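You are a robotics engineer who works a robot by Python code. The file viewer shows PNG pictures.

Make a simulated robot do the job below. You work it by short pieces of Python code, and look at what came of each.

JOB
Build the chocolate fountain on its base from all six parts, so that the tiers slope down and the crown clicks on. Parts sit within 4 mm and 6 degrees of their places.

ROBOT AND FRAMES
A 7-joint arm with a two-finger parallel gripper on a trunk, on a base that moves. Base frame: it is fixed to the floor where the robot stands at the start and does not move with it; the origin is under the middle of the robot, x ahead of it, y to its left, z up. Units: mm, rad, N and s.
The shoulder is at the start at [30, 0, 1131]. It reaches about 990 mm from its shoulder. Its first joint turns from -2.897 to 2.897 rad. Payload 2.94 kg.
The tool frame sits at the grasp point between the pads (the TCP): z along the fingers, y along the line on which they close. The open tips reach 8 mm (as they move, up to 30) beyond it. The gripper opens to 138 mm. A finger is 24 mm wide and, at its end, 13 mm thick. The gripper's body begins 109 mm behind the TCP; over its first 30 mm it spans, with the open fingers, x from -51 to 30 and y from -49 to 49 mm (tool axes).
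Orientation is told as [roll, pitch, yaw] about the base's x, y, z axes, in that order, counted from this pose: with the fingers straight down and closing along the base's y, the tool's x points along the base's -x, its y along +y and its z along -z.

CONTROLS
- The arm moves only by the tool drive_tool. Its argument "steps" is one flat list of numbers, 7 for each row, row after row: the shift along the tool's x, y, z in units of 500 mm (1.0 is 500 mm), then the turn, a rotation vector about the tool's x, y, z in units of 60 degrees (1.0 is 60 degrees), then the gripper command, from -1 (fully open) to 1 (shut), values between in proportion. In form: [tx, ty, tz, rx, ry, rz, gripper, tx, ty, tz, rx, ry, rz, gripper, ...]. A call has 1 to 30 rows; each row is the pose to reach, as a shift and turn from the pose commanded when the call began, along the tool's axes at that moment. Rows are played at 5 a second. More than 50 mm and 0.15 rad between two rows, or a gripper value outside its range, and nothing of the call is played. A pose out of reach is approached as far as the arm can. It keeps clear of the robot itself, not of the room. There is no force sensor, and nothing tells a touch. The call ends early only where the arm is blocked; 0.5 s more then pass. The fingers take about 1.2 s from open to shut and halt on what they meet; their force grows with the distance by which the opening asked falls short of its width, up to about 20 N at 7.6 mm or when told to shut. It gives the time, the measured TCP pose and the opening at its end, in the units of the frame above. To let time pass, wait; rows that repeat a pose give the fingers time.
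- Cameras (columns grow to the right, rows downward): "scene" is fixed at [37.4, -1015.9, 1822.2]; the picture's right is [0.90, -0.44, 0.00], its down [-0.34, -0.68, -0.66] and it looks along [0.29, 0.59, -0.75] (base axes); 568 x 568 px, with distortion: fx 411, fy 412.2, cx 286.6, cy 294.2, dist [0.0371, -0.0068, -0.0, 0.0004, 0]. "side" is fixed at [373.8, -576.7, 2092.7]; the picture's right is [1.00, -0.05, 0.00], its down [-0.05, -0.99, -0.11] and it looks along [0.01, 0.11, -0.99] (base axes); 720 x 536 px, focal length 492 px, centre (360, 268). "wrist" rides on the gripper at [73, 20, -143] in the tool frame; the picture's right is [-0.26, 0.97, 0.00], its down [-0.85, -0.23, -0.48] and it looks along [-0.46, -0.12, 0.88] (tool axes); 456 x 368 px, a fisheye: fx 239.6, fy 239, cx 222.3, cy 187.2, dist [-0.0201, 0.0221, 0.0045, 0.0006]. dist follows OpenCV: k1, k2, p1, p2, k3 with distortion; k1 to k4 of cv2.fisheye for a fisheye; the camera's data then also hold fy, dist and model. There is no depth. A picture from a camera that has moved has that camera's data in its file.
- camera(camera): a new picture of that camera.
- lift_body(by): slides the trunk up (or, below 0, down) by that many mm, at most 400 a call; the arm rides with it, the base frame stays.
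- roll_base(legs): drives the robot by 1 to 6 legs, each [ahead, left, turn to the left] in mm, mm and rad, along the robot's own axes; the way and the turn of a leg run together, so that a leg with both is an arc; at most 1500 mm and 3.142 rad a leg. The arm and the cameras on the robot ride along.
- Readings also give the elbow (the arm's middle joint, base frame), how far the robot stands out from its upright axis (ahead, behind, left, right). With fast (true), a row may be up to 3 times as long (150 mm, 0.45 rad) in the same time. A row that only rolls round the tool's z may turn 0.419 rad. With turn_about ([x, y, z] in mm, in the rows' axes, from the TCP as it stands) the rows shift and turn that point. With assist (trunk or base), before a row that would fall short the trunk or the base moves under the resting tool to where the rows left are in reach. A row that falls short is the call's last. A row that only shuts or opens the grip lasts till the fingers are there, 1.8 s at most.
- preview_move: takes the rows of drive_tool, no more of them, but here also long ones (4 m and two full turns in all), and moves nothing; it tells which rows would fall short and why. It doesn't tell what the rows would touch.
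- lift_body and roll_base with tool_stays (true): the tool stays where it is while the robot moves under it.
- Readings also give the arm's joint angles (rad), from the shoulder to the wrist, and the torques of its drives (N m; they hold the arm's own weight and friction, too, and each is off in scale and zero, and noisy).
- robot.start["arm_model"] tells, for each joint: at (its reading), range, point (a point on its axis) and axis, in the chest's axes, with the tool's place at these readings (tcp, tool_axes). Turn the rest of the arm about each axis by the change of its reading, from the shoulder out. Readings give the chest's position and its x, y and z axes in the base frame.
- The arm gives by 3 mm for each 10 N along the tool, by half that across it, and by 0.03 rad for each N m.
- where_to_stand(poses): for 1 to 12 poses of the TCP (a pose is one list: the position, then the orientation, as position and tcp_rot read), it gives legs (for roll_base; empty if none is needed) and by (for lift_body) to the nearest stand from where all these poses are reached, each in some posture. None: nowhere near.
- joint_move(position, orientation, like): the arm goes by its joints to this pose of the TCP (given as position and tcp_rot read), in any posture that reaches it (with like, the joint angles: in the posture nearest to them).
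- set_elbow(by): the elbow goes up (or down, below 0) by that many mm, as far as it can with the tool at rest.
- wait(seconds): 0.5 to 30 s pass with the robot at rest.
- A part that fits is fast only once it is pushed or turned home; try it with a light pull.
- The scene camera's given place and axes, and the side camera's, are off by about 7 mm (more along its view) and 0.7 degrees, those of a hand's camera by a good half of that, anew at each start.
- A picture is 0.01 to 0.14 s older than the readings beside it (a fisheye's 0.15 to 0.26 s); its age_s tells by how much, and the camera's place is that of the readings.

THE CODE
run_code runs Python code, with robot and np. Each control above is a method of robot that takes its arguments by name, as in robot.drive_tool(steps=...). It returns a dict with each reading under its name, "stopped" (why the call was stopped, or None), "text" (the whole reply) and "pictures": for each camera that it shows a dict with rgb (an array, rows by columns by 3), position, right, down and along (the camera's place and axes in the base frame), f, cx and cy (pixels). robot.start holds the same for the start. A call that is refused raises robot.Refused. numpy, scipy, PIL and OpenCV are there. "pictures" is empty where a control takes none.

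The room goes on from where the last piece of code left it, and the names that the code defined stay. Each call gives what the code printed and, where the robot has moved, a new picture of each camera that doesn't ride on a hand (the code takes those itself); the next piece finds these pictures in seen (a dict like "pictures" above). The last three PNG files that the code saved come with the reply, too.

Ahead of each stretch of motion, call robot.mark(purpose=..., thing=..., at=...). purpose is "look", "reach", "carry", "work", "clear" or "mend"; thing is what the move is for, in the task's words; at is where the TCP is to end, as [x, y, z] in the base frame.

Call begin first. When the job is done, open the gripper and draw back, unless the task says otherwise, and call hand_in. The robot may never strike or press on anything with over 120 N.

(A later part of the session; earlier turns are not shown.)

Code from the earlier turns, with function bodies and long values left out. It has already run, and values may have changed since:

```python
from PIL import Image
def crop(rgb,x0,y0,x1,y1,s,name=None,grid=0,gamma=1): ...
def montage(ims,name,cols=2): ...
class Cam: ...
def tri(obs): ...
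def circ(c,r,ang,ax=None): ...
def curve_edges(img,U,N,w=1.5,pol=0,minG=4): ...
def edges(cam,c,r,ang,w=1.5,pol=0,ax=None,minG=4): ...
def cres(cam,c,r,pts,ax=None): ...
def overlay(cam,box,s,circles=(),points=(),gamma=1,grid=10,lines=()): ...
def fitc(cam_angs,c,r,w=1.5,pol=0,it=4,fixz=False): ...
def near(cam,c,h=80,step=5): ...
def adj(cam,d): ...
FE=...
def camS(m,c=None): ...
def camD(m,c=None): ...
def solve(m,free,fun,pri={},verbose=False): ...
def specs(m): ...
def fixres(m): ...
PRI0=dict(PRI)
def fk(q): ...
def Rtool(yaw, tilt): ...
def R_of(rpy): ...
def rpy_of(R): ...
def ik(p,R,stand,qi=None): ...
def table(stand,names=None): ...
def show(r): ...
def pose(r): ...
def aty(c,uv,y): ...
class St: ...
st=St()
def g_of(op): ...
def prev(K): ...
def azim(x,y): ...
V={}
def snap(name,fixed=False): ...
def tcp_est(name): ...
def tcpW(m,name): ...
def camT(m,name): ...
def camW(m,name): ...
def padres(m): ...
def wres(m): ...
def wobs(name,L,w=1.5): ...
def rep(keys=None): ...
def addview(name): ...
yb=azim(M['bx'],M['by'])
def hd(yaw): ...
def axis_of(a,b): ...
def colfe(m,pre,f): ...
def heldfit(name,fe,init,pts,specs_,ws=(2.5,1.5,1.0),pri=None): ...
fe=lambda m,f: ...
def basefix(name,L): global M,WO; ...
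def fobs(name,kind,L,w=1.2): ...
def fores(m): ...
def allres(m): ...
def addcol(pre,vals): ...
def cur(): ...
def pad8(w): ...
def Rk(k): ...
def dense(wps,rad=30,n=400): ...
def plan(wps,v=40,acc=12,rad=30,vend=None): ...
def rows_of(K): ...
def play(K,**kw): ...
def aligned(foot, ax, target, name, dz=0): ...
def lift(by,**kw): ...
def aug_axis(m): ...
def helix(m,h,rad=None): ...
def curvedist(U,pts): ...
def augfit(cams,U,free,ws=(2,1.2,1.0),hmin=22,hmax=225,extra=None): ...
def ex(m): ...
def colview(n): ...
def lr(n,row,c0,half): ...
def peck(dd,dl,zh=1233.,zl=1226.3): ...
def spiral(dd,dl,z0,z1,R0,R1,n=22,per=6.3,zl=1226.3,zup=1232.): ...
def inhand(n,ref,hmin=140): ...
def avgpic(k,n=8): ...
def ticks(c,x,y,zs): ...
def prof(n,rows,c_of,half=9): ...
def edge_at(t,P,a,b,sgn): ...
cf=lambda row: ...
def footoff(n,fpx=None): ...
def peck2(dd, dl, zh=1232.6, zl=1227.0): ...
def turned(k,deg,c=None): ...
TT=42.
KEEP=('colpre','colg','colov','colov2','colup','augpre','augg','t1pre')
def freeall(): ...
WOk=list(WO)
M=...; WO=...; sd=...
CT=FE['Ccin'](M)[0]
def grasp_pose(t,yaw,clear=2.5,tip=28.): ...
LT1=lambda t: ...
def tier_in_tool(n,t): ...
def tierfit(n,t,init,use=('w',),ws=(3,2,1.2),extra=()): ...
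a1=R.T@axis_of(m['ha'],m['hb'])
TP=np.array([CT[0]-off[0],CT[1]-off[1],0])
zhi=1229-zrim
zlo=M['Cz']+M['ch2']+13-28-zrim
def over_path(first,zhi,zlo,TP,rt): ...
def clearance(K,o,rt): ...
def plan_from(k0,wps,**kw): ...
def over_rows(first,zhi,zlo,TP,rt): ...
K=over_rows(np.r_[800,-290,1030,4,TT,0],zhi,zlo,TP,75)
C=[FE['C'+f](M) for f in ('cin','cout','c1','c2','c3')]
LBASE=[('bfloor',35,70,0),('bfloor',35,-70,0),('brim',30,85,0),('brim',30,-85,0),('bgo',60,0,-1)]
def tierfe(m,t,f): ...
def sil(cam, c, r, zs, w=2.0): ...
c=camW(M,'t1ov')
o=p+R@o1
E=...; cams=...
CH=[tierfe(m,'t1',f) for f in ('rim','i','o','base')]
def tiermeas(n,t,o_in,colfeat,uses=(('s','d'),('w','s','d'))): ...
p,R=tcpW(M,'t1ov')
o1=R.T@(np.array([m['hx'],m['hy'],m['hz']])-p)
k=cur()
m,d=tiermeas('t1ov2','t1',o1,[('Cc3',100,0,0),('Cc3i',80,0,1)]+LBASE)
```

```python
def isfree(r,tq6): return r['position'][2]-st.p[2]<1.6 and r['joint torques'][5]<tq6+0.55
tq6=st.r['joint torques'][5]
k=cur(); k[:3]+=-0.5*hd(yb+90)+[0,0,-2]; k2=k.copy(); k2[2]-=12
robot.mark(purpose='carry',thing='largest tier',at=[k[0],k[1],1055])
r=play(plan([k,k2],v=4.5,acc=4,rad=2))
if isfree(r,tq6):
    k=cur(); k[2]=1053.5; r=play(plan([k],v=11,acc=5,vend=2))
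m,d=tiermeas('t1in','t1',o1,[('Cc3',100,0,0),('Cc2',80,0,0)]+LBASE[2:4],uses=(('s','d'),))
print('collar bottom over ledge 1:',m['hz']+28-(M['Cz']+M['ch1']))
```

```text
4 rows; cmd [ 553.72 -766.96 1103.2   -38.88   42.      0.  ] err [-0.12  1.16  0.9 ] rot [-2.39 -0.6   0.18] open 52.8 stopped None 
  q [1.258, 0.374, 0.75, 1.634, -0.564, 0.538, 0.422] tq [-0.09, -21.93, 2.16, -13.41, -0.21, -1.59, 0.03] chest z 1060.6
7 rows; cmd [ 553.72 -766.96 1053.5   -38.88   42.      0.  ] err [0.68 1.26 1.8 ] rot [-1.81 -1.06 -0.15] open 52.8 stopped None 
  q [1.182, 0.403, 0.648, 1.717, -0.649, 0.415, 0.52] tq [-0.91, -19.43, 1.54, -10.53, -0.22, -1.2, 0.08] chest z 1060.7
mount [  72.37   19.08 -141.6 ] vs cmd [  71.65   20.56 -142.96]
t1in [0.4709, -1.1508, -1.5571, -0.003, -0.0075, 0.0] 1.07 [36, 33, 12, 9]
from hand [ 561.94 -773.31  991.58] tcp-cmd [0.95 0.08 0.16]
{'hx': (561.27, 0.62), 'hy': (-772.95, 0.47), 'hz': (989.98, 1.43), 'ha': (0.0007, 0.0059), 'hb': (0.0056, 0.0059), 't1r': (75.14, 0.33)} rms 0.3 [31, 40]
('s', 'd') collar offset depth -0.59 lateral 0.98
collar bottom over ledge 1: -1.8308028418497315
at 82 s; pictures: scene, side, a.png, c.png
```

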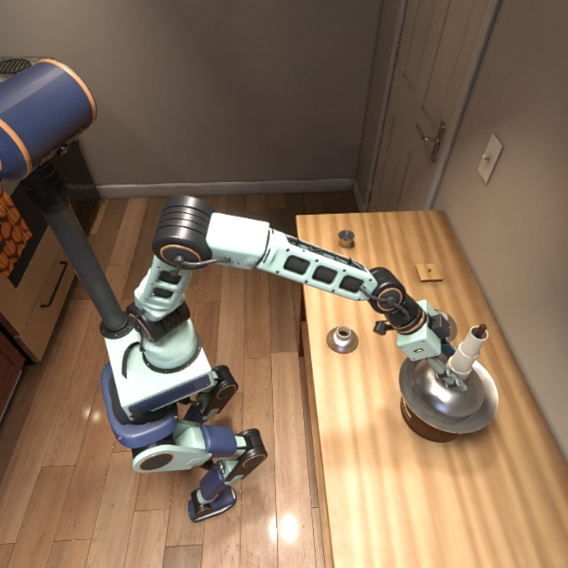

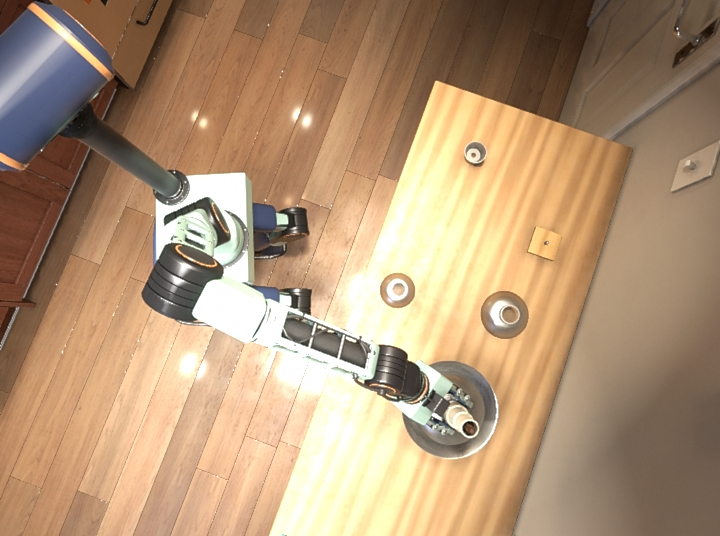

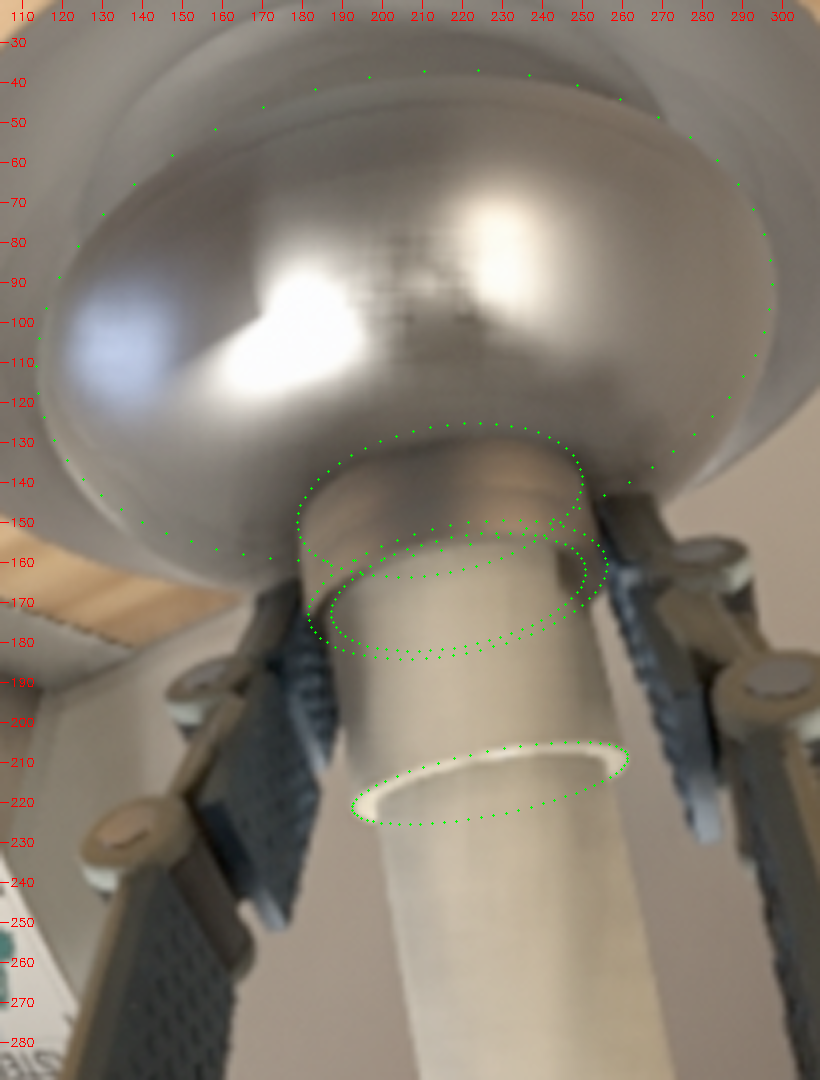

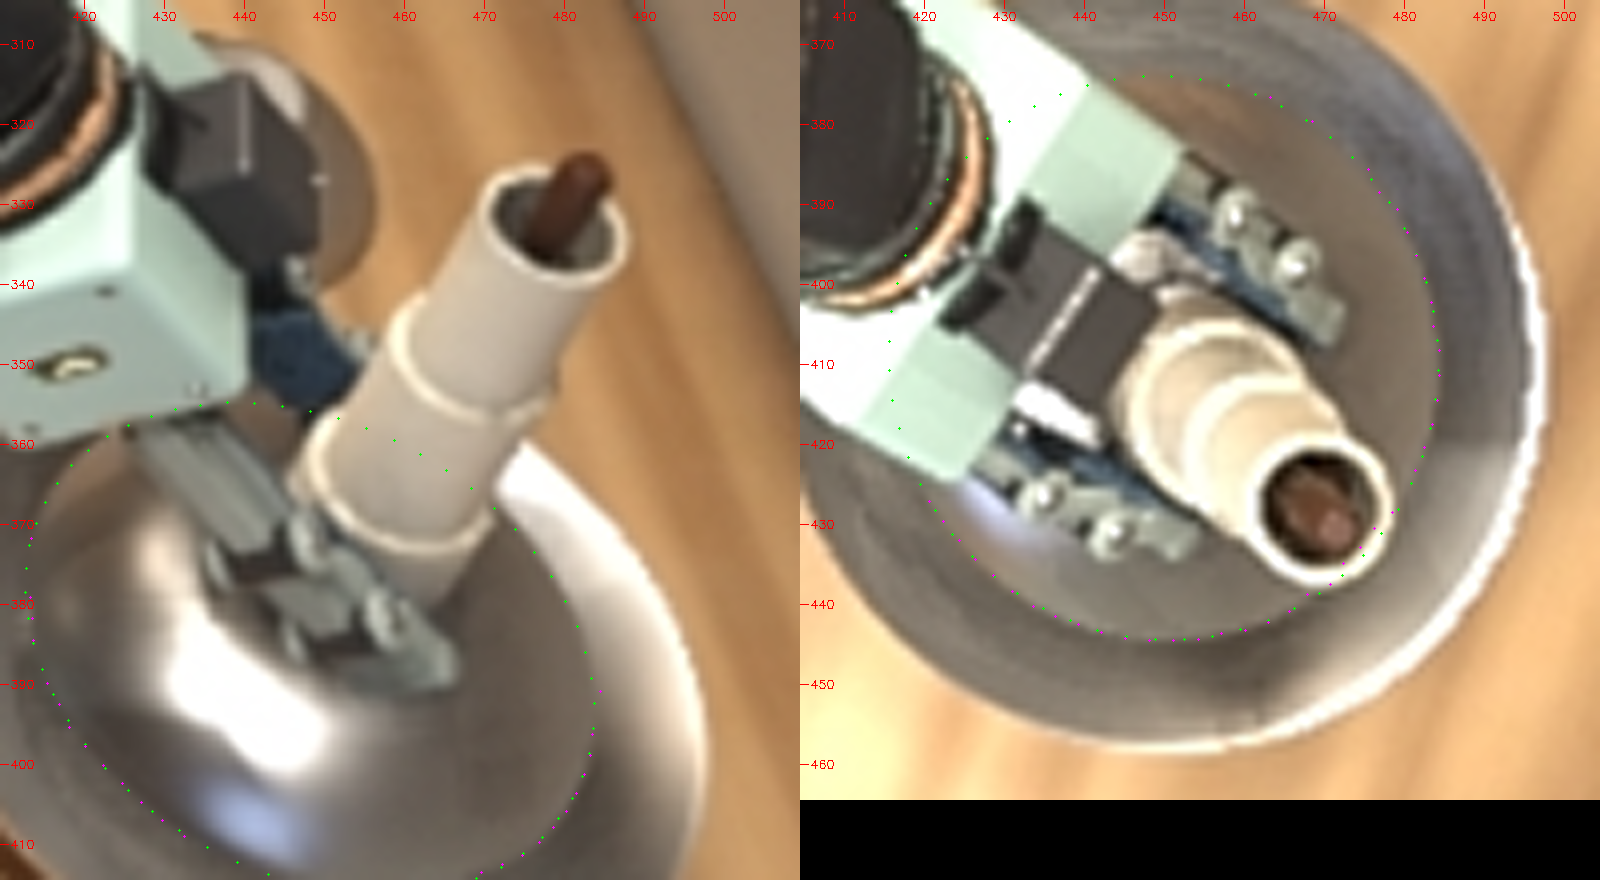

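```python
def release_rows(op,up=1.5):
    k=cur(); k[2]+=up; k[5]=op-10; k2=k.copy(); k2[5]=op; return np.array([k,k2])
y2=azim(M['t2x'],M['t2y']); M['t2b']=M['t2h']-19; M['t3b']=M['t3h']-19
for t in ('t2','t3'): PRI0[t+'b']=(M[t+'b'],3)
G2=grasp_pose('t2',y2); P2=G2-75*Rtool(y2,TT)[:,2]
robot.mark(purpose='clear',thing='largest tier',at=(st.p-75*hd(yb)+[0,0,45]).tolist())
play(release_rows(72))
back=st.p-85*hd(yb)+[0,0,48]
wps=[np.r_[back,yb,TT,76],np.r_[600,-590,1060,-27,TT,76],np.r_[P2,y2,TT,76]]
K=plan(wps,v=42,acc=12,rad=[25,60]); prev(K); print(K[:,:4])
robot.mark(purpose='reach',thing='middle tier',at=P2.tolist())
play(K); snap('t2pre'); addview('t2pre')
def prefit(n,t):
    global M,sd,WO,WOk,KEEP
    for i in range(6): PRI0[f'{n}_{i}']=(0,1.0 if i<3 else 0.002)
    KEEP=KEEP+(n,); WOk=[o for o in WO if o[0] in KEEP and o[0]!=n]
    for w_ in (3,1.3):
        WO=WOk+wobs(n,LT1(t)+[(t+'rim',35,0,0)],w_); M,sd,s=solve(M,freeall(),allres,PRI0)
    rep([k for k in M if k[:2] in(t,'tz','Cx','Cy','Cz')]); print([round(M[f'{n}_{i}'],4) for i in range(6)],'tcp-cmd',tcpW(M,n)[0]-st.p)
    Image.fromarray(overlay(camW(M,n),(135,40,290,165),8,[FE[t+f](M) for f in ('rim','i','o','base')],[e for nn,f,e in WO if nn==n],gamma=0.7)).save('a.png')
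prefit('t2pre','t2'); CT=FE['Ccin'](M)[0]
```

```text
2 rows; cmd [ 553.72 -766.96 1055.    -38.88   42.     72.  ] err [-0.02  0.16 -0.1 ] rot [-1.81 -1.06 -0.15] open 71.9 stopped None 
  q [1.185, 0.403, 0.649, 1.717, -0.648, 0.415, 0.517] tq [0.0, -21.81, 2.18, -12.18, -0.15, -1.28, -0.03] chest z 1060.6
13 every row is in reach
[[ 548.3  -762.59 1058.93  -38.88]
 [ 534.79 -751.7  1068.73  -38.88]
 [ 513.6  -734.62 1084.1   -38.88]
 [ 496.63 -706.52 1099.01  -38.08]
 [ 519.72 -678.25 1090.7   -35.48]
 [ 544.28 -651.25 1081.31  -32.88]
 [ 568.87 -624.38 1071.73  -30.28]
 [ 594.13 -600.77 1057.72  -27.53]
 [ 619.49 -582.96 1037.46  -24.65]
 [ 643.7  -571.24 1012.58  -21.79]
 [ 662.56 -563.14  992.12  -19.54]
 [ 674.58 -557.98  979.07  -18.1 ]
 [ 679.4  -555.91  973.83  -17.52]]
13 rows; cmd [ 679.4  -555.91  973.83  -17.52   42.     76.  ] err [1.6  0.51 0.07] rot [ 1.13 -1.37  0.2 ] open 75.9 stopped None 
  q [0.73, 0.531, 0.553, 1.77, -1.023, 0.283, 0.869] tq [0.07, -24.4, 2.16, -11.49, -0.14, -0.94, 0.05] chest z 1060.5
mount [  73.47   17.95 -141.13] vs cmd [  72.53   18.8  -140.21]
tz=859.1(2) t2x=735.4(1) t2y=-573.7(0.7) t2r=60.27(0.2) t2h=46.22(0.3) t2i=19.39(0.1) t2o=23.5(0.2) Cx=561.4(1) Cy=-774.2(0.8) Cz=949.9(2) t2b=27.18(0.3)
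[0.1196, 0.3766, 0.0583, 0.0009, -0.0, 0.0001] tcp-cmd [ 1.19  0.39 -0.43]
at 86 s; pictures: scene, side, a.png
```

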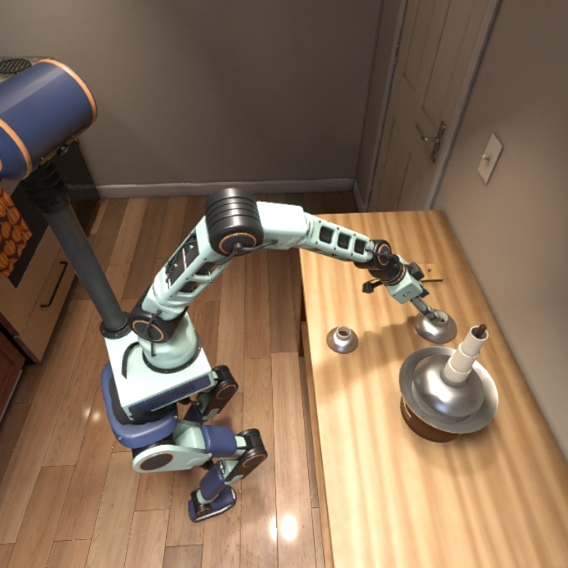

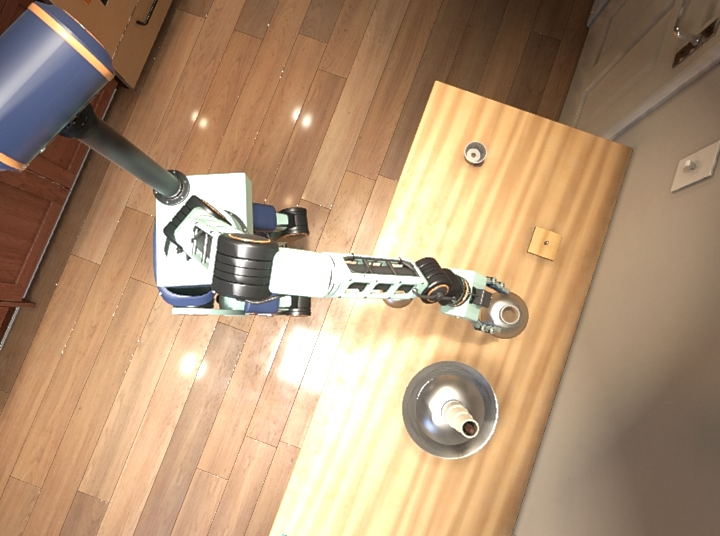

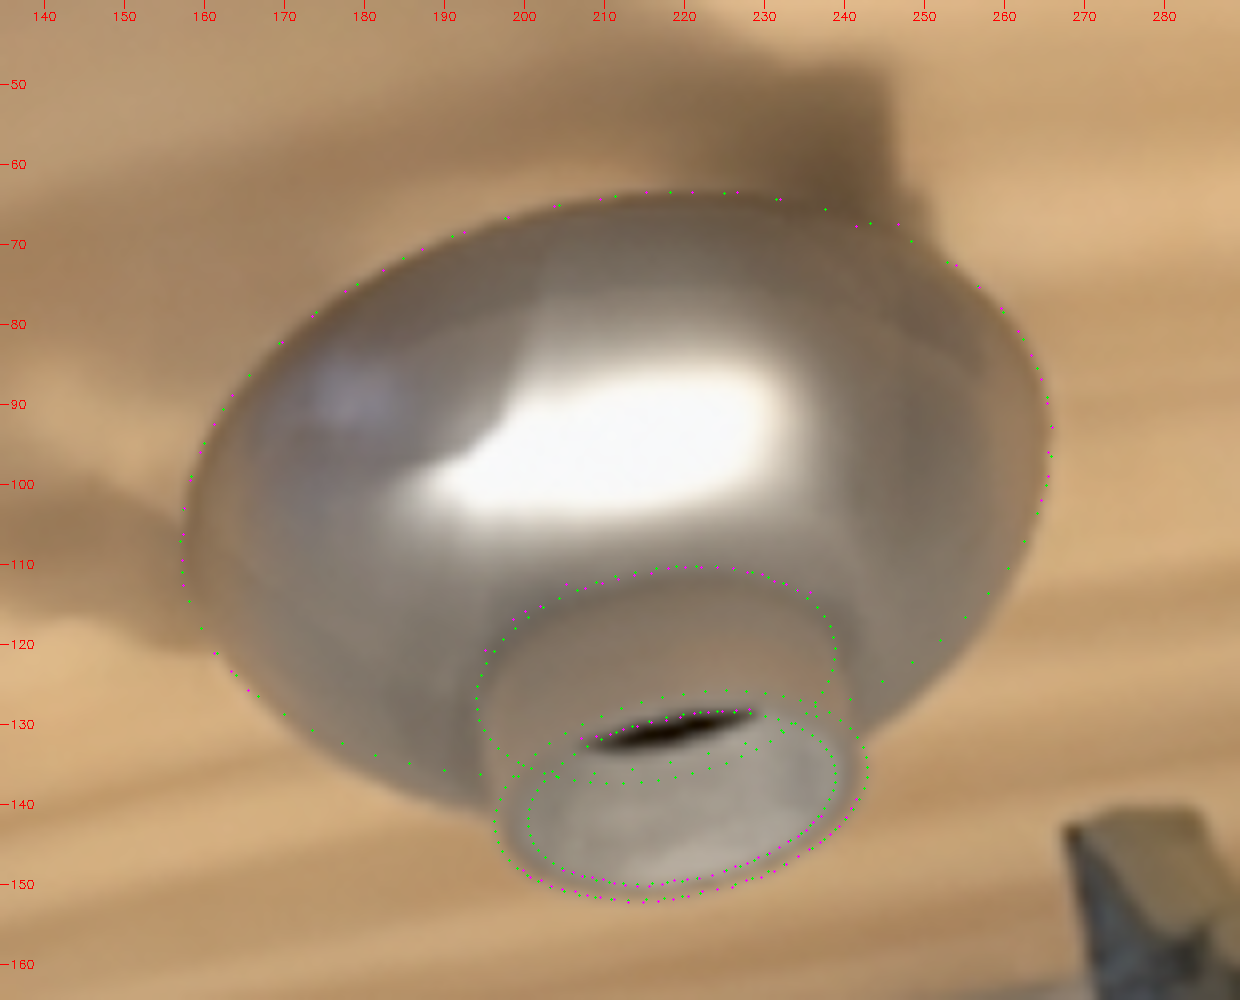

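```python
def take(t,yaw,name,opn,thing,dz=0.5):
    G=grasp_pose(t,yaw)+[0,0,dz]-np.array([0.5,0.0,0])
    robot.mark(purpose='reach',thing=thing,at=G.tolist())
    play(plan([np.r_[G,yaw,TT,opn]],v=22,acc=9)); snap(name+'g'); addview(name+'g')
    for i in range(6): PRI0[f'{name}g_{i}']=(0,1.2 if i<3 else 0.002)
    basefix(name+'g',LT1(t)+[(t+'rim',35,0,0)]); e=tier_in_tool(name+'g',t)
    p,R=tcpW(M,name+'g'); corner=p+R@[11.5,0,25.5]-FE[t+'base'](M)[0]
    assert abs(e[1])<4 and abs(corner@hd(yaw))<4 and 0<corner[2]<8
    k=cur(); k[:3]+=e[1]*st.R[:,1]+[0,0,np.clip(3.3-corner[2],-2,2)]-np.clip(corner@hd(yaw)+0.3,-2,2)*hd(yaw); k[5]=opn-9; k2=k.copy(); k2[5]=0
    play([k,k2,k2,k2]); snap(name+'c'); addview(name+'c')
    k=cur(); k[2]+=25
    robot.mark(purpose='carry',thing=thing,at=k[:3].tolist())
    play(plan([k],v=12,acc=4,vend=10)); snap(name+'l'); addview(name+'l')
    montage([crop(V[name+n]['cam'].rgb,100,30,340,220,4,grid=20,gamma=0.7) for n in ('c','l')],'a.png')
take('t2',y2,'t2',63,'middle tier')
```

```text
6 rows; cmd [ 726.8  -571.13  918.11  -17.52   42.     63.  ] err [ 1.3   0.43 -0.11] rot [-0.18 -3.05  0.53] open 63.4 stopped None 
  q [0.609, 0.714, 0.431, 1.607, -1.131, 0.248, 0.953] tq [-0.78, -28.77, 1.63, -10.71, -0.34, -1.05, 0.08] chest z 1060.1
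mount [  72.41   18.77 -141.26] vs cmd [  72.08   19.45 -140.23]
t2g [-0.4298, 0.4617, -0.751, -0.0005, 0.0001, 0.0] 1.02 [7, 12, 0, 2, 28, 5, 15]
collar base centre in tool [14.37 -0.66 28.52] corner over base [0.29 0.6  4.16] tcp-cmd [ 0.72  0.61 -1.06]
4 rows; cmd [ 726.22 -571.64  917.26  -17.52   42.      0.  ] err [0.58 1.34 0.84] rot [ 1.94 -3.72  0.54] open 45.6 stopped None 
  q [0.618, 0.717, 0.44, 1.606, -1.124, 0.25, 0.941] tq [-0.26, -26.34, 2.25, -8.94, -0.04, -0.71, 0.03] chest z 1060.1
mount [  72.33   19.24 -140.73] vs cmd [  72.04   20.45 -141.09]
4 rows; cmd [ 726.22 -571.64  942.26  -17.52   42.      0.  ] err [ 0.58  0.64 -0.66] rot [ 2.03  1.49 -0.8 ] open 45.6 stopped None 
  q [0.672, 0.695, 0.522, 1.595, -1.058, 0.309, 0.852] tq [0.23, -28.52, 2.69, -11.89, -0.26, -1.25, 0.0] chest z 1061.9
mount [  73.07   17.51 -141.24] vs cmd [  72.93   18.33 -140.67]
at 90 s; pictures: scene, side, a.png
```

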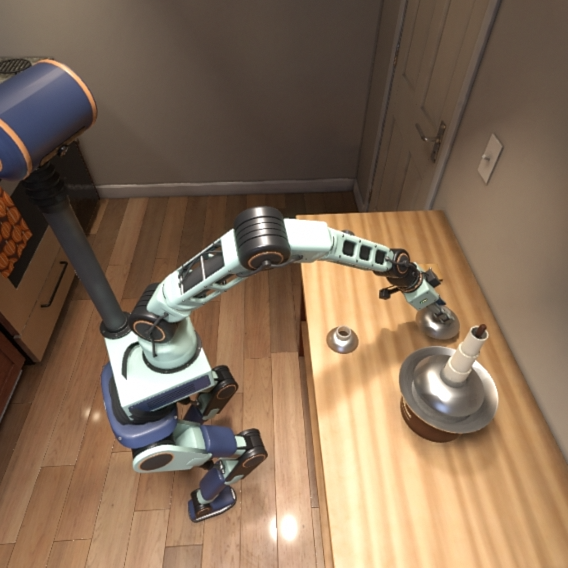

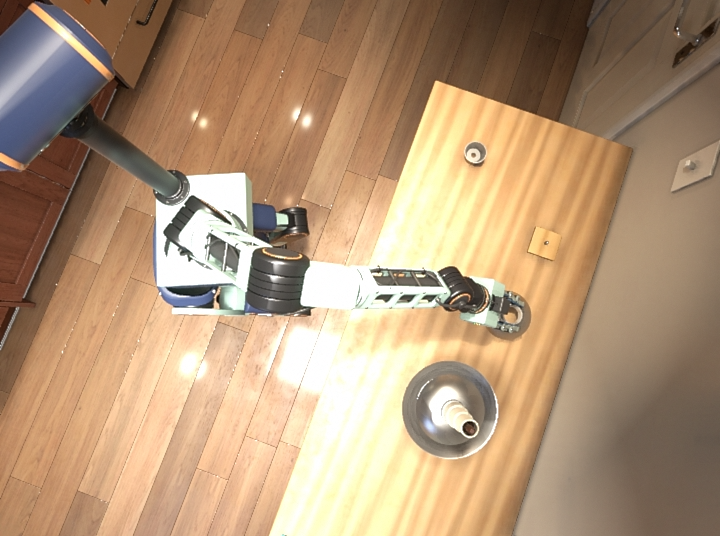

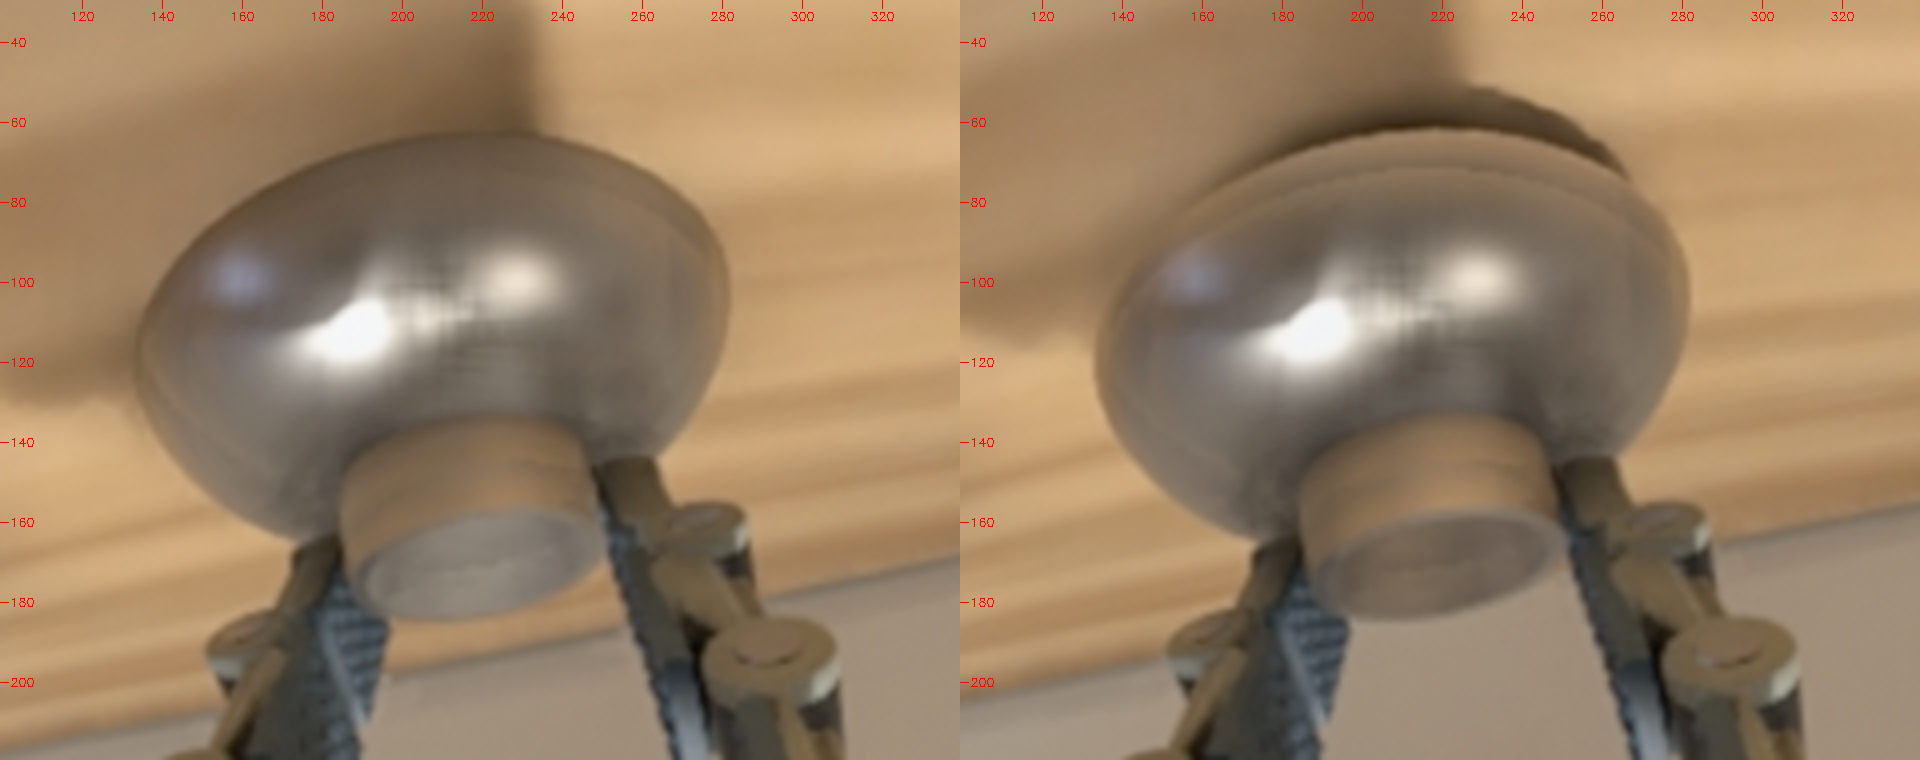

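```python
def carry_tier(t,name,first,zstep,thing,corr=(-2.0,0.7)):
    global a1
    p,R=tcpW(M,name+'l')
    m,cams,E=tierfit(name+'l',t,dict(hx=M[t+'x'],hy=M[t+'y'],hz=M['tz']+25,ha=0,hb=0))
    o=R.T@(np.array([m['hx'],m['hy'],m['hz']])-p); a1=R.T@axis_of(m['ha'],m['hb']); Rb=Rtool(yb,TT)
    off=Rb@(o+a1*(M[t+'b']+4)); zrim=(Rb@o)[2]; print('in tool',o,'axis at base',Rb@a1,'off',off@hd(yb),off@hd(yb+90),zrim)
    TP=np.array([CT[0]-off[0],CT[1]-off[1],0])+corr[0]*hd(yb)+corr[1]*hd(yb+90); zhi=1229-zrim; zlo=zstep+11-(M[t+'b']-3)-zrim
    K=over_rows(first,zhi,zlo,TP,M[t+'r']); prev(K); print(np.c_[K[:,:4],clearance(K,o,0)][::2]); return K,o
K,o2=carry_tier('t2','t2',np.r_[715,-585,1040,-19,TT,0],M['Cz']+M['ch3'],'middle tier')
```

```text
{'hx': (735.03, 0.23), 'hy': (-575.22, 0.14), 'hz': (883.96, 0.13), 'ha': (-0.0113, 0.0043), 'hb': (0.0213, 0.0043)} rms 1.28 [38, 17, 14, 4, 9]
in tool [31.35 -0.81 48.89] axis at base [-0.    0.03  1.  ] off 8.840104627388698 -0.25091896615204623 -57.30643709449993
21 every row is in reach
[[ 725.13 -572.95  951.78  -17.67  262.31  894.48]
 [ 716.48 -583.09 1014.22  -18.79  248.81  956.91]
 [ 695.81 -606.53 1093.79  -21.36  217.15 1036.48]
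 [ 669.19 -636.41 1168.77  -24.64  176.6  1111.46]
 [ 642.37 -666.51 1243.55  -27.94  135.76 1186.25]
 [ 598.51 -715.72 1286.75  -33.33   68.96 1229.44]
 [ 559.24 -759.79 1286.47  -38.15    9.24 1229.16]
 [ 553.3  -766.46 1279.24  -38.88    1.43 1221.94]
 [ 553.3  -766.46 1236.07  -38.88    1.43 1178.77]
 [ 553.3  -766.46 1192.19  -38.88    1.43 1134.88]
 [ 553.3  -766.46 1174.58  -38.88    1.43 1117.28]]
at 90 s; pictures: scene, side
```

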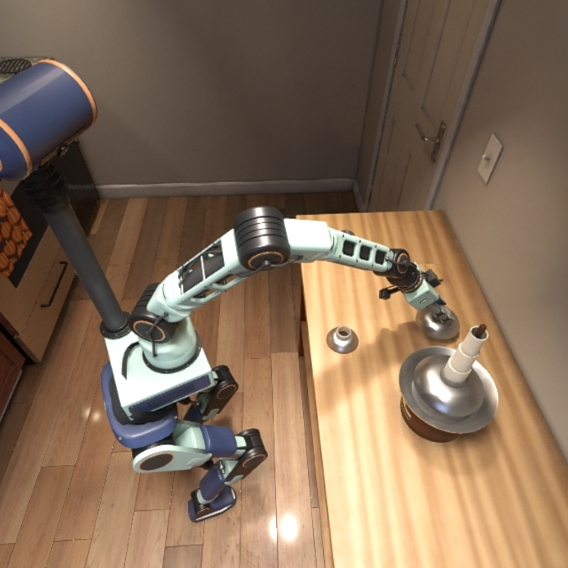

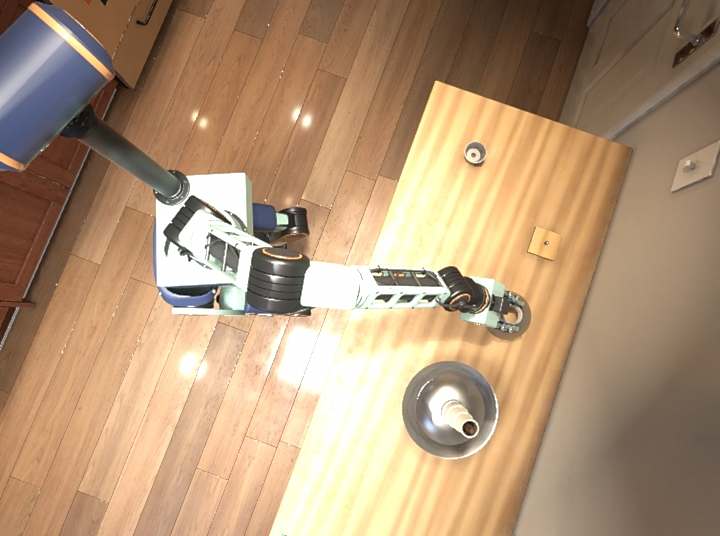

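```python
robot.mark(purpose='carry',thing='middle tier',at=K[-1,:3].tolist())
play(K); a1=Rtool(yb,TT).T@np.array([0,0,1.])
m,d=tiermeas('t2ov','t2',o2,[('Ccout',90,0,0),('brim',30,95,0),('brim',30,-95,0)])
c=camW(M,'t2ov'); print('top section',sil(c,CT,16.0,np.arange(1168,1180,1.)))
```

```text
21 rows; cmd [ 553.3  -766.46 1174.58  -38.88   42.      0.  ] err [ 0.3  -0.54 -0.68] rot [-2.49 -3.08 -2.48] open 45.6 stopped None 
  q [1.358, 0.37, 0.918, 1.477, -0.541, 0.735, 0.37] tq [-0.61, -19.43, 1.95, -13.41, -0.42, -1.6, 0.11] chest z 1062.1
mount [  72.55   20.12 -141.2 ] vs cmd [  73.1    20.26 -139.99]
t2ov [-1.7786, 0.7101, -0.0757, -0.0047, -0.0078, 0.0] 0.8 [34, 13, 11]
from hand [ 559.35 -773.05 1116.43] tcp-cmd [-1.39  0.4  -0.98]
{'hx': (560.5, 0.58), 'hy': (-773.23, 0.44), 'hz': (1115.86, 1.14), 'ha': (-0.0092, 0.0061), 'hb': (0.0067, 0.006), 't2r': (60.12, 0.32)} rms 0.37 [34, 35]
('s', 'd') collar offset depth -1.29 lateral 0.18
{'hx': (559.48, 0.18), 'hy': (-773.42, 0.19), 'hz': (1115.89, 0.21), 'ha': (-0.0124, 0.0035), 'hb': (0.021, 0.0041), 't2r': (60.44, 0.12)} rms 0.87 [38, 12, 25, 6, 5, 33, 33]
('w', 's', 'd') collar offset depth -2.28 lateral -0.36
top section (np.float64(-0.15), np.float64(16.28))
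at 94 s; pictures: scene, side, a.png, c.png
```

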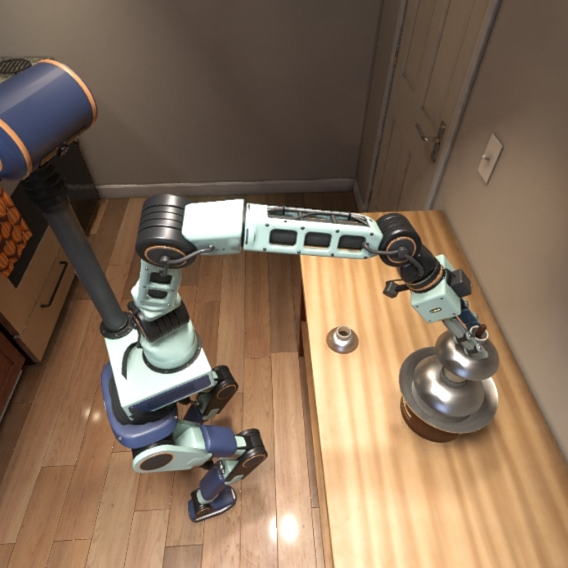

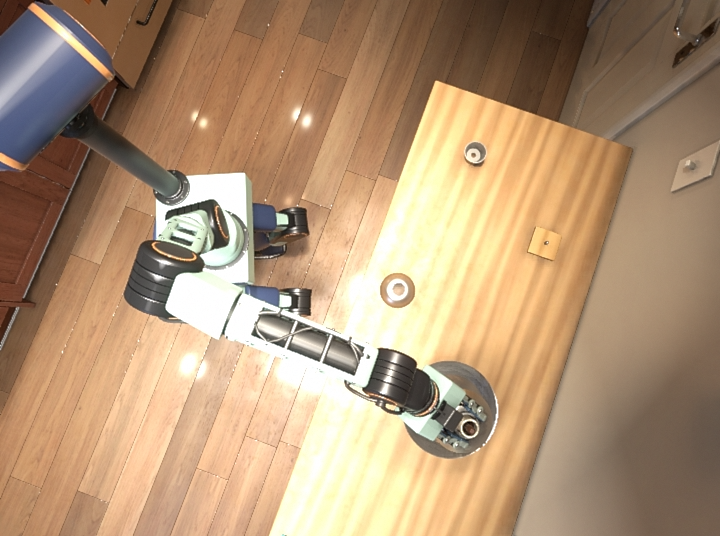

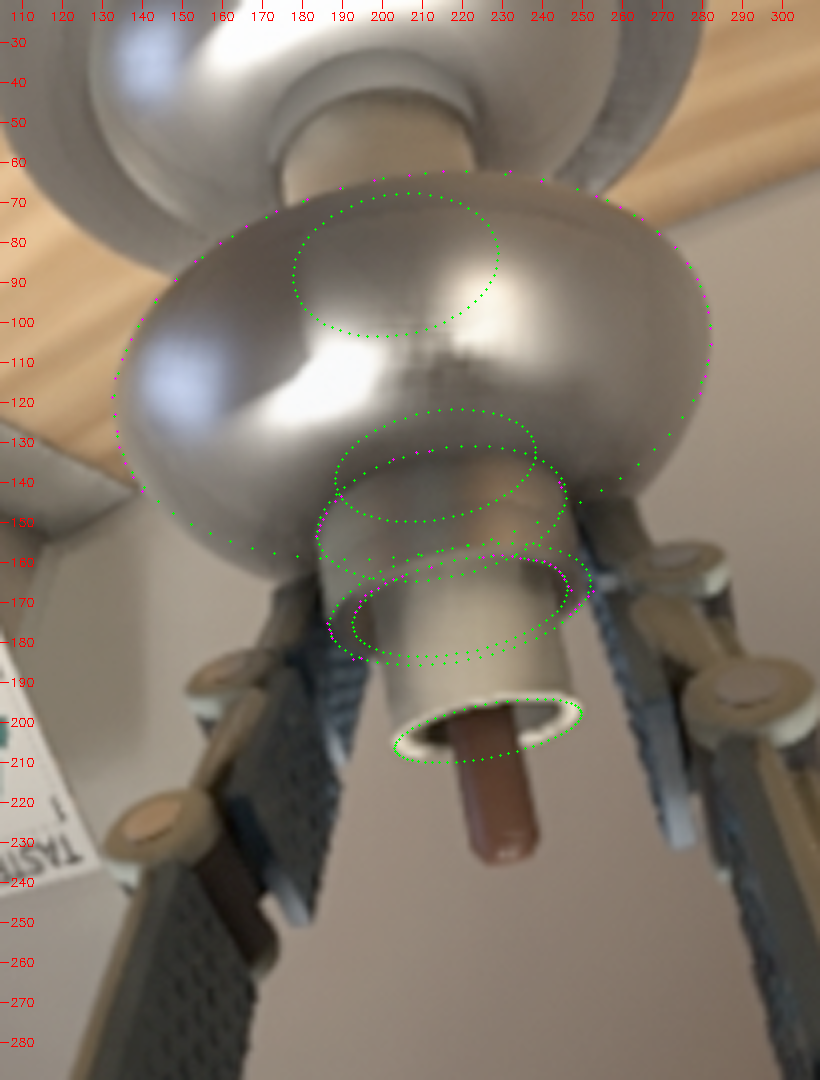

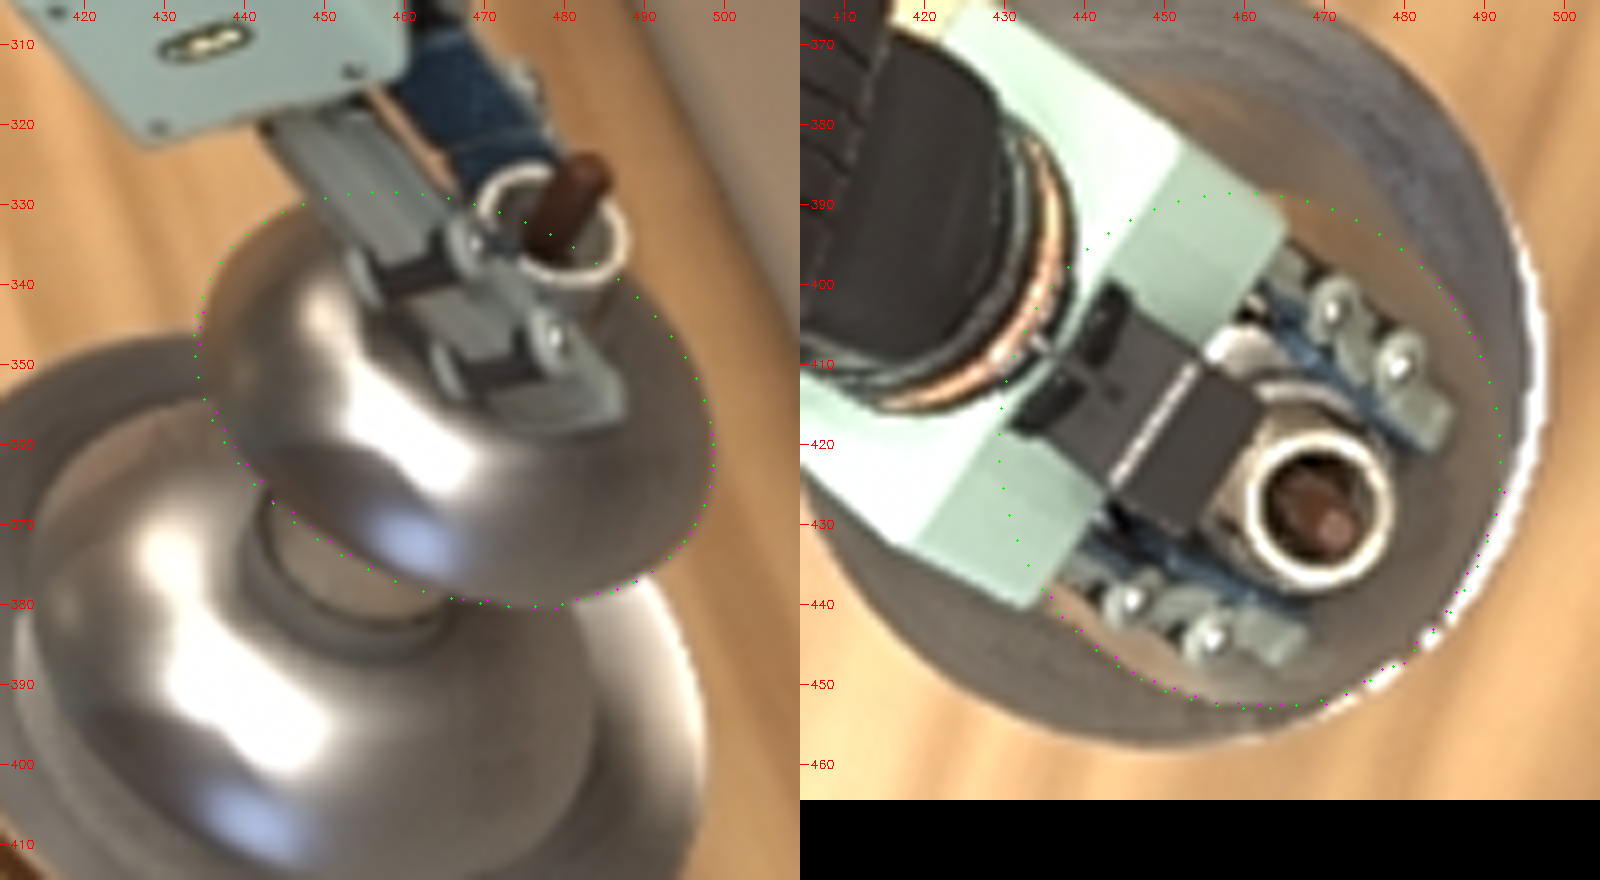

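```python
tq6=st.r['joint torques'][5]
k=cur(); k[:3]+=1.2*hd(yb)-0.1*hd(yb+90)+[0,0,-3]; k2=k.copy(); k2[2]-=12
robot.mark(purpose='carry',thing='middle tier',at=[k[0],k[1],1108])
r=play(plan([k,k2],v=4.5,acc=4,rad=2))
if isfree(r,tq6):
    k=cur(); k[2]=1106.5; r=play(plan([k],v=11,acc=5,vend=2))
m,d=tiermeas('t2in','t2',o2,[('Cc3',100,0,0),('brim',30,95,0),('brim',30,-95,0)],uses=(('s','d'),))
print('collar bottom over ledge 2:',m['hz']+M['t2b']-3-(M['Cz']+M['ch2']))
```

```text
4 rows; cmd [ 554.17 -767.29 1159.58  -38.88   42.      0.  ] err [ 1.03  0.09 -0.38] rot [-3.75 -4.64 -2.48] open 45.6 stopped None 
  q [1.351, 0.374, 0.901, 1.511, -0.555, 0.693, 0.387] tq [-0.67, -18.95, 2.18, -13.14, -0.4, -1.76, 0.09] chest z 1062.1
7 rows; cmd [ 554.17 -767.29 1106.5   -38.88   42.      0.  ] err [1.23 0.39 1.8 ] rot [-0.13 -3.7  -2.47] open 45.6 stopped None 
  q [1.309, 0.391, 0.826, 1.62, -0.611, 0.564, 0.456] tq [0.11, -17.23, 1.92, -10.27, -0.13, -0.57, 0.02] chest z 1062.1
mount [  72.07   19.36 -142.27] vs cmd [  70.7    20.67 -142.91]
t2in [0.4178, -1.0573, -1.1466, 0.0011, -0.0012, 0.0001] 1.15 [29, 12, 12]
from hand [ 562.77 -774.31 1050.09] tcp-cmd [ 1.48 -0.54  0.87]
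{'hx': (562.11, 0.65), 'hy': (-773.75, 0.45), 'hz': (1049.71, 1.35), 'ha': (-0.0048, 0.0059), 'hb': (-0.0016, 0.006), 't2r': (60.11, 0.31)} rms 0.38 [34, 35]
('s', 'd') collar offset depth 0.52 lateral 0.69
collar bottom over ledge 2: -0.7462860166651808
at 97 s; pictures: scene, side, a.png, c.png
```

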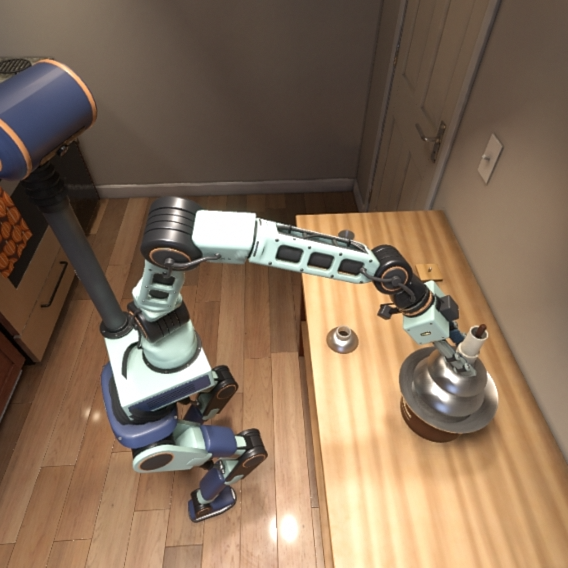

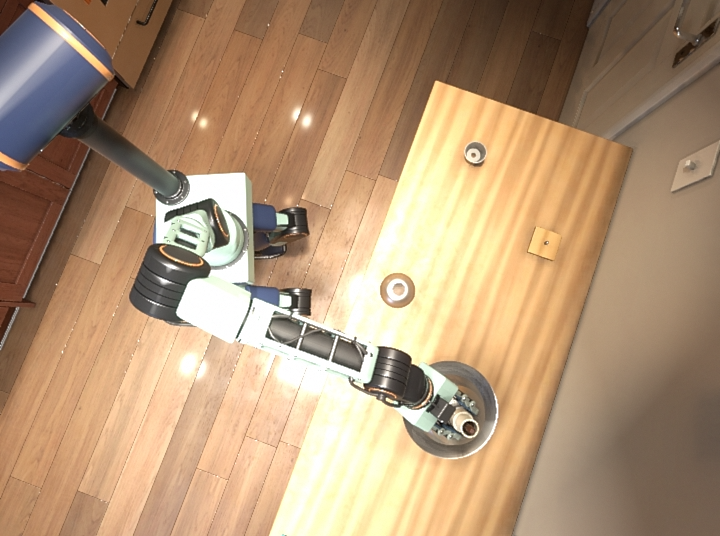

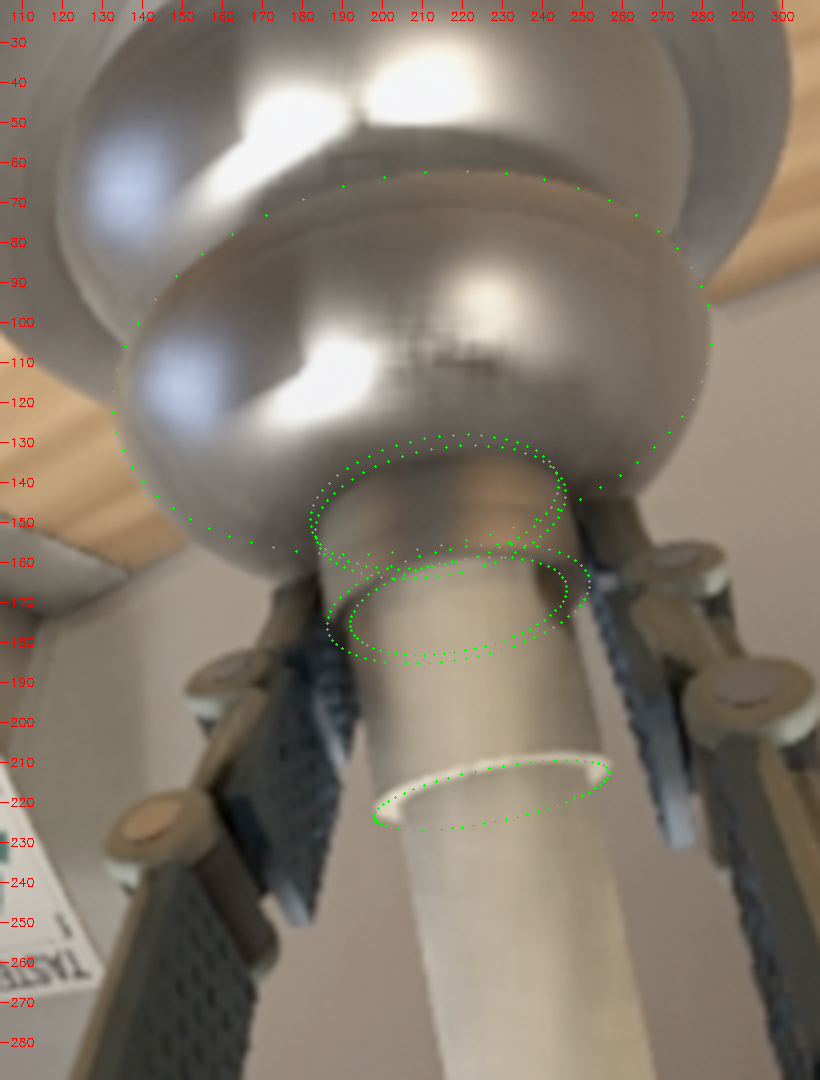

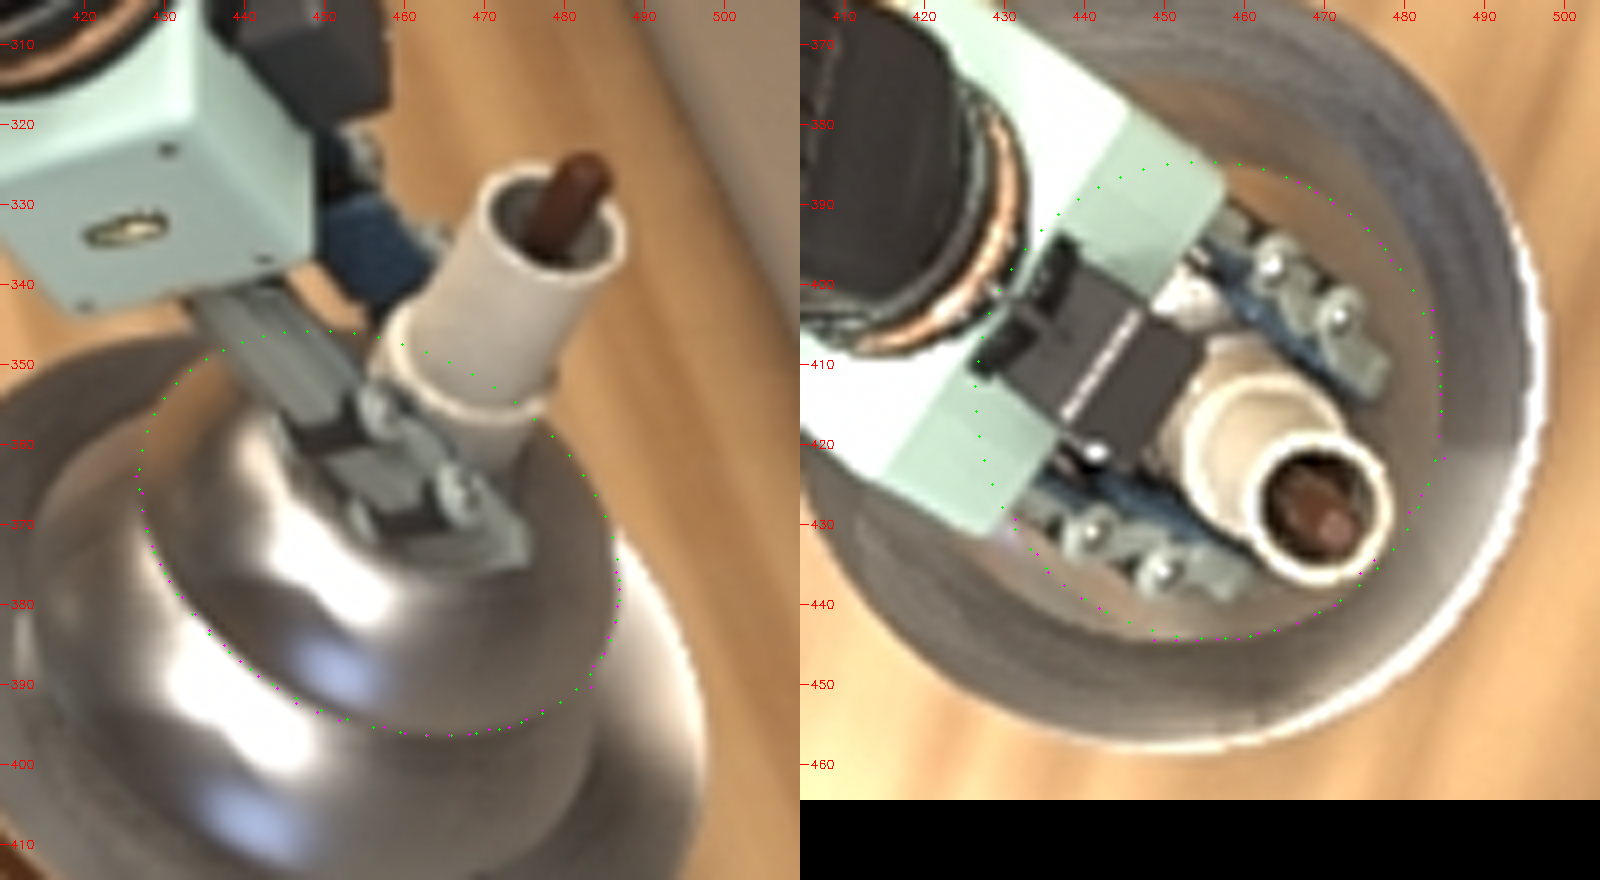

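```python
robot.mark(purpose='clear',thing='middle tier',at=(st.p-75*hd(yb)+[0,0,30]).tolist())
play(release_rows(66))
back=st.p-85*hd(yb)+[0,0,30]
TT=32.
y3=azim(M['t3x'],M['t3y']); G3=grasp_pose('t3',y3); P3=G3-75*Rtool(y3,TT)[:,2]
wps=[np.r_[back,yb,41,68],np.r_[445,-570,1070,-26,35,68],np.r_[P3,y3,TT,68]]
K=plan(wps,v=42,acc=12,rad=[40,60]); prev(np.vstack([K,pad8(np.r_[G3,y3,TT,60])])); print(K[:,:5])
robot.mark(purpose='reach',thing='smallest tier',at=P3.tolist())
play(K); snap('t3pre'); addview('t3pre')
M['t3i']=16; M['t3o']=20; PRI0['t3i']=(16,1); PRI0['t3o']=(20,1)
prefit('t3pre','t3'); CT=FE['Ccin'](M)[0]
```

```text
2 rows; cmd [ 554.17 -767.29 1108.    -38.88   42.     66.  ] err [1.93 0.79 0.  ] rot [ 3.7   2.2  -3.14] open 65.7 stopped None 
  q [1.307, 0.394, 0.827, 1.613, -0.609, 0.576, 0.452] tq [-0.44, -20.4, 2.0, -12.25, -0.35, -1.52, 0.07] chest z 1062.0
14 every row is in reach
[[ 548.35 -762.6  1110.64  -38.88   41.91]
 [ 533.87 -750.93 1117.2   -38.88   41.69]
 [ 511.24 -732.39 1127.24  -38.84   41.34]
 [ 487.35 -702.95 1129.92  -37.64   40.48]
 [ 475.1  -670.76 1117.6   -35.01   39.2 ]
 [ 465.62 -639.02 1102.6   -32.17   37.88]
 [ 456.22 -607.35 1087.36  -29.34   36.56]
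 [ 448.04 -576.87 1068.64  -26.63   35.34]
 [ 441.57 -548.38 1045.65  -24.11   34.25]
 [ 436.85 -522.48 1019.37  -21.83   33.33]
 [ 433.42 -502.5   998.08  -20.07   32.63]
 [ 431.24 -489.77  984.51  -18.95   32.18]
 [ 430.36 -484.65  979.06  -18.5    32.  ]]
13 rows; cmd [ 430.36 -484.65  979.06  -18.5    32.     68.  ] err [0.64 1.15 0.24] rot [ 0.01 -2.63 -4.5 ] open 67.7 stopped None 
  q [1.335, -0.225, 0.929, 2.447, 0.674, 0.326, -0.627] tq [-0.07, -3.12, -1.25, -11.01, 0.14, -0.91, 0.01] chest z 1062.0
mount [  73.24   19.36 -141.31] vs cmd [  73.18   21.21 -141.17]
tz=859.1(2) t3x=471.6(0.9) t3y=-498.2(0.7) t3r=44.69(0.2) t3h=42.08(0.3) t3i=15.65(0.1) t3o=19.56(0.2) Cx=561.3(1) Cy=-774(0.8) Cz=949.9(2) t3b=23.76(0.4)
[0.2832, -1.453, -1.4204, -0.0002, -0.0003, -0.0001] tcp-cmd [ 0.54 -0.25 -1.53]
at 101 s; pictures: scene, side, a.png
```

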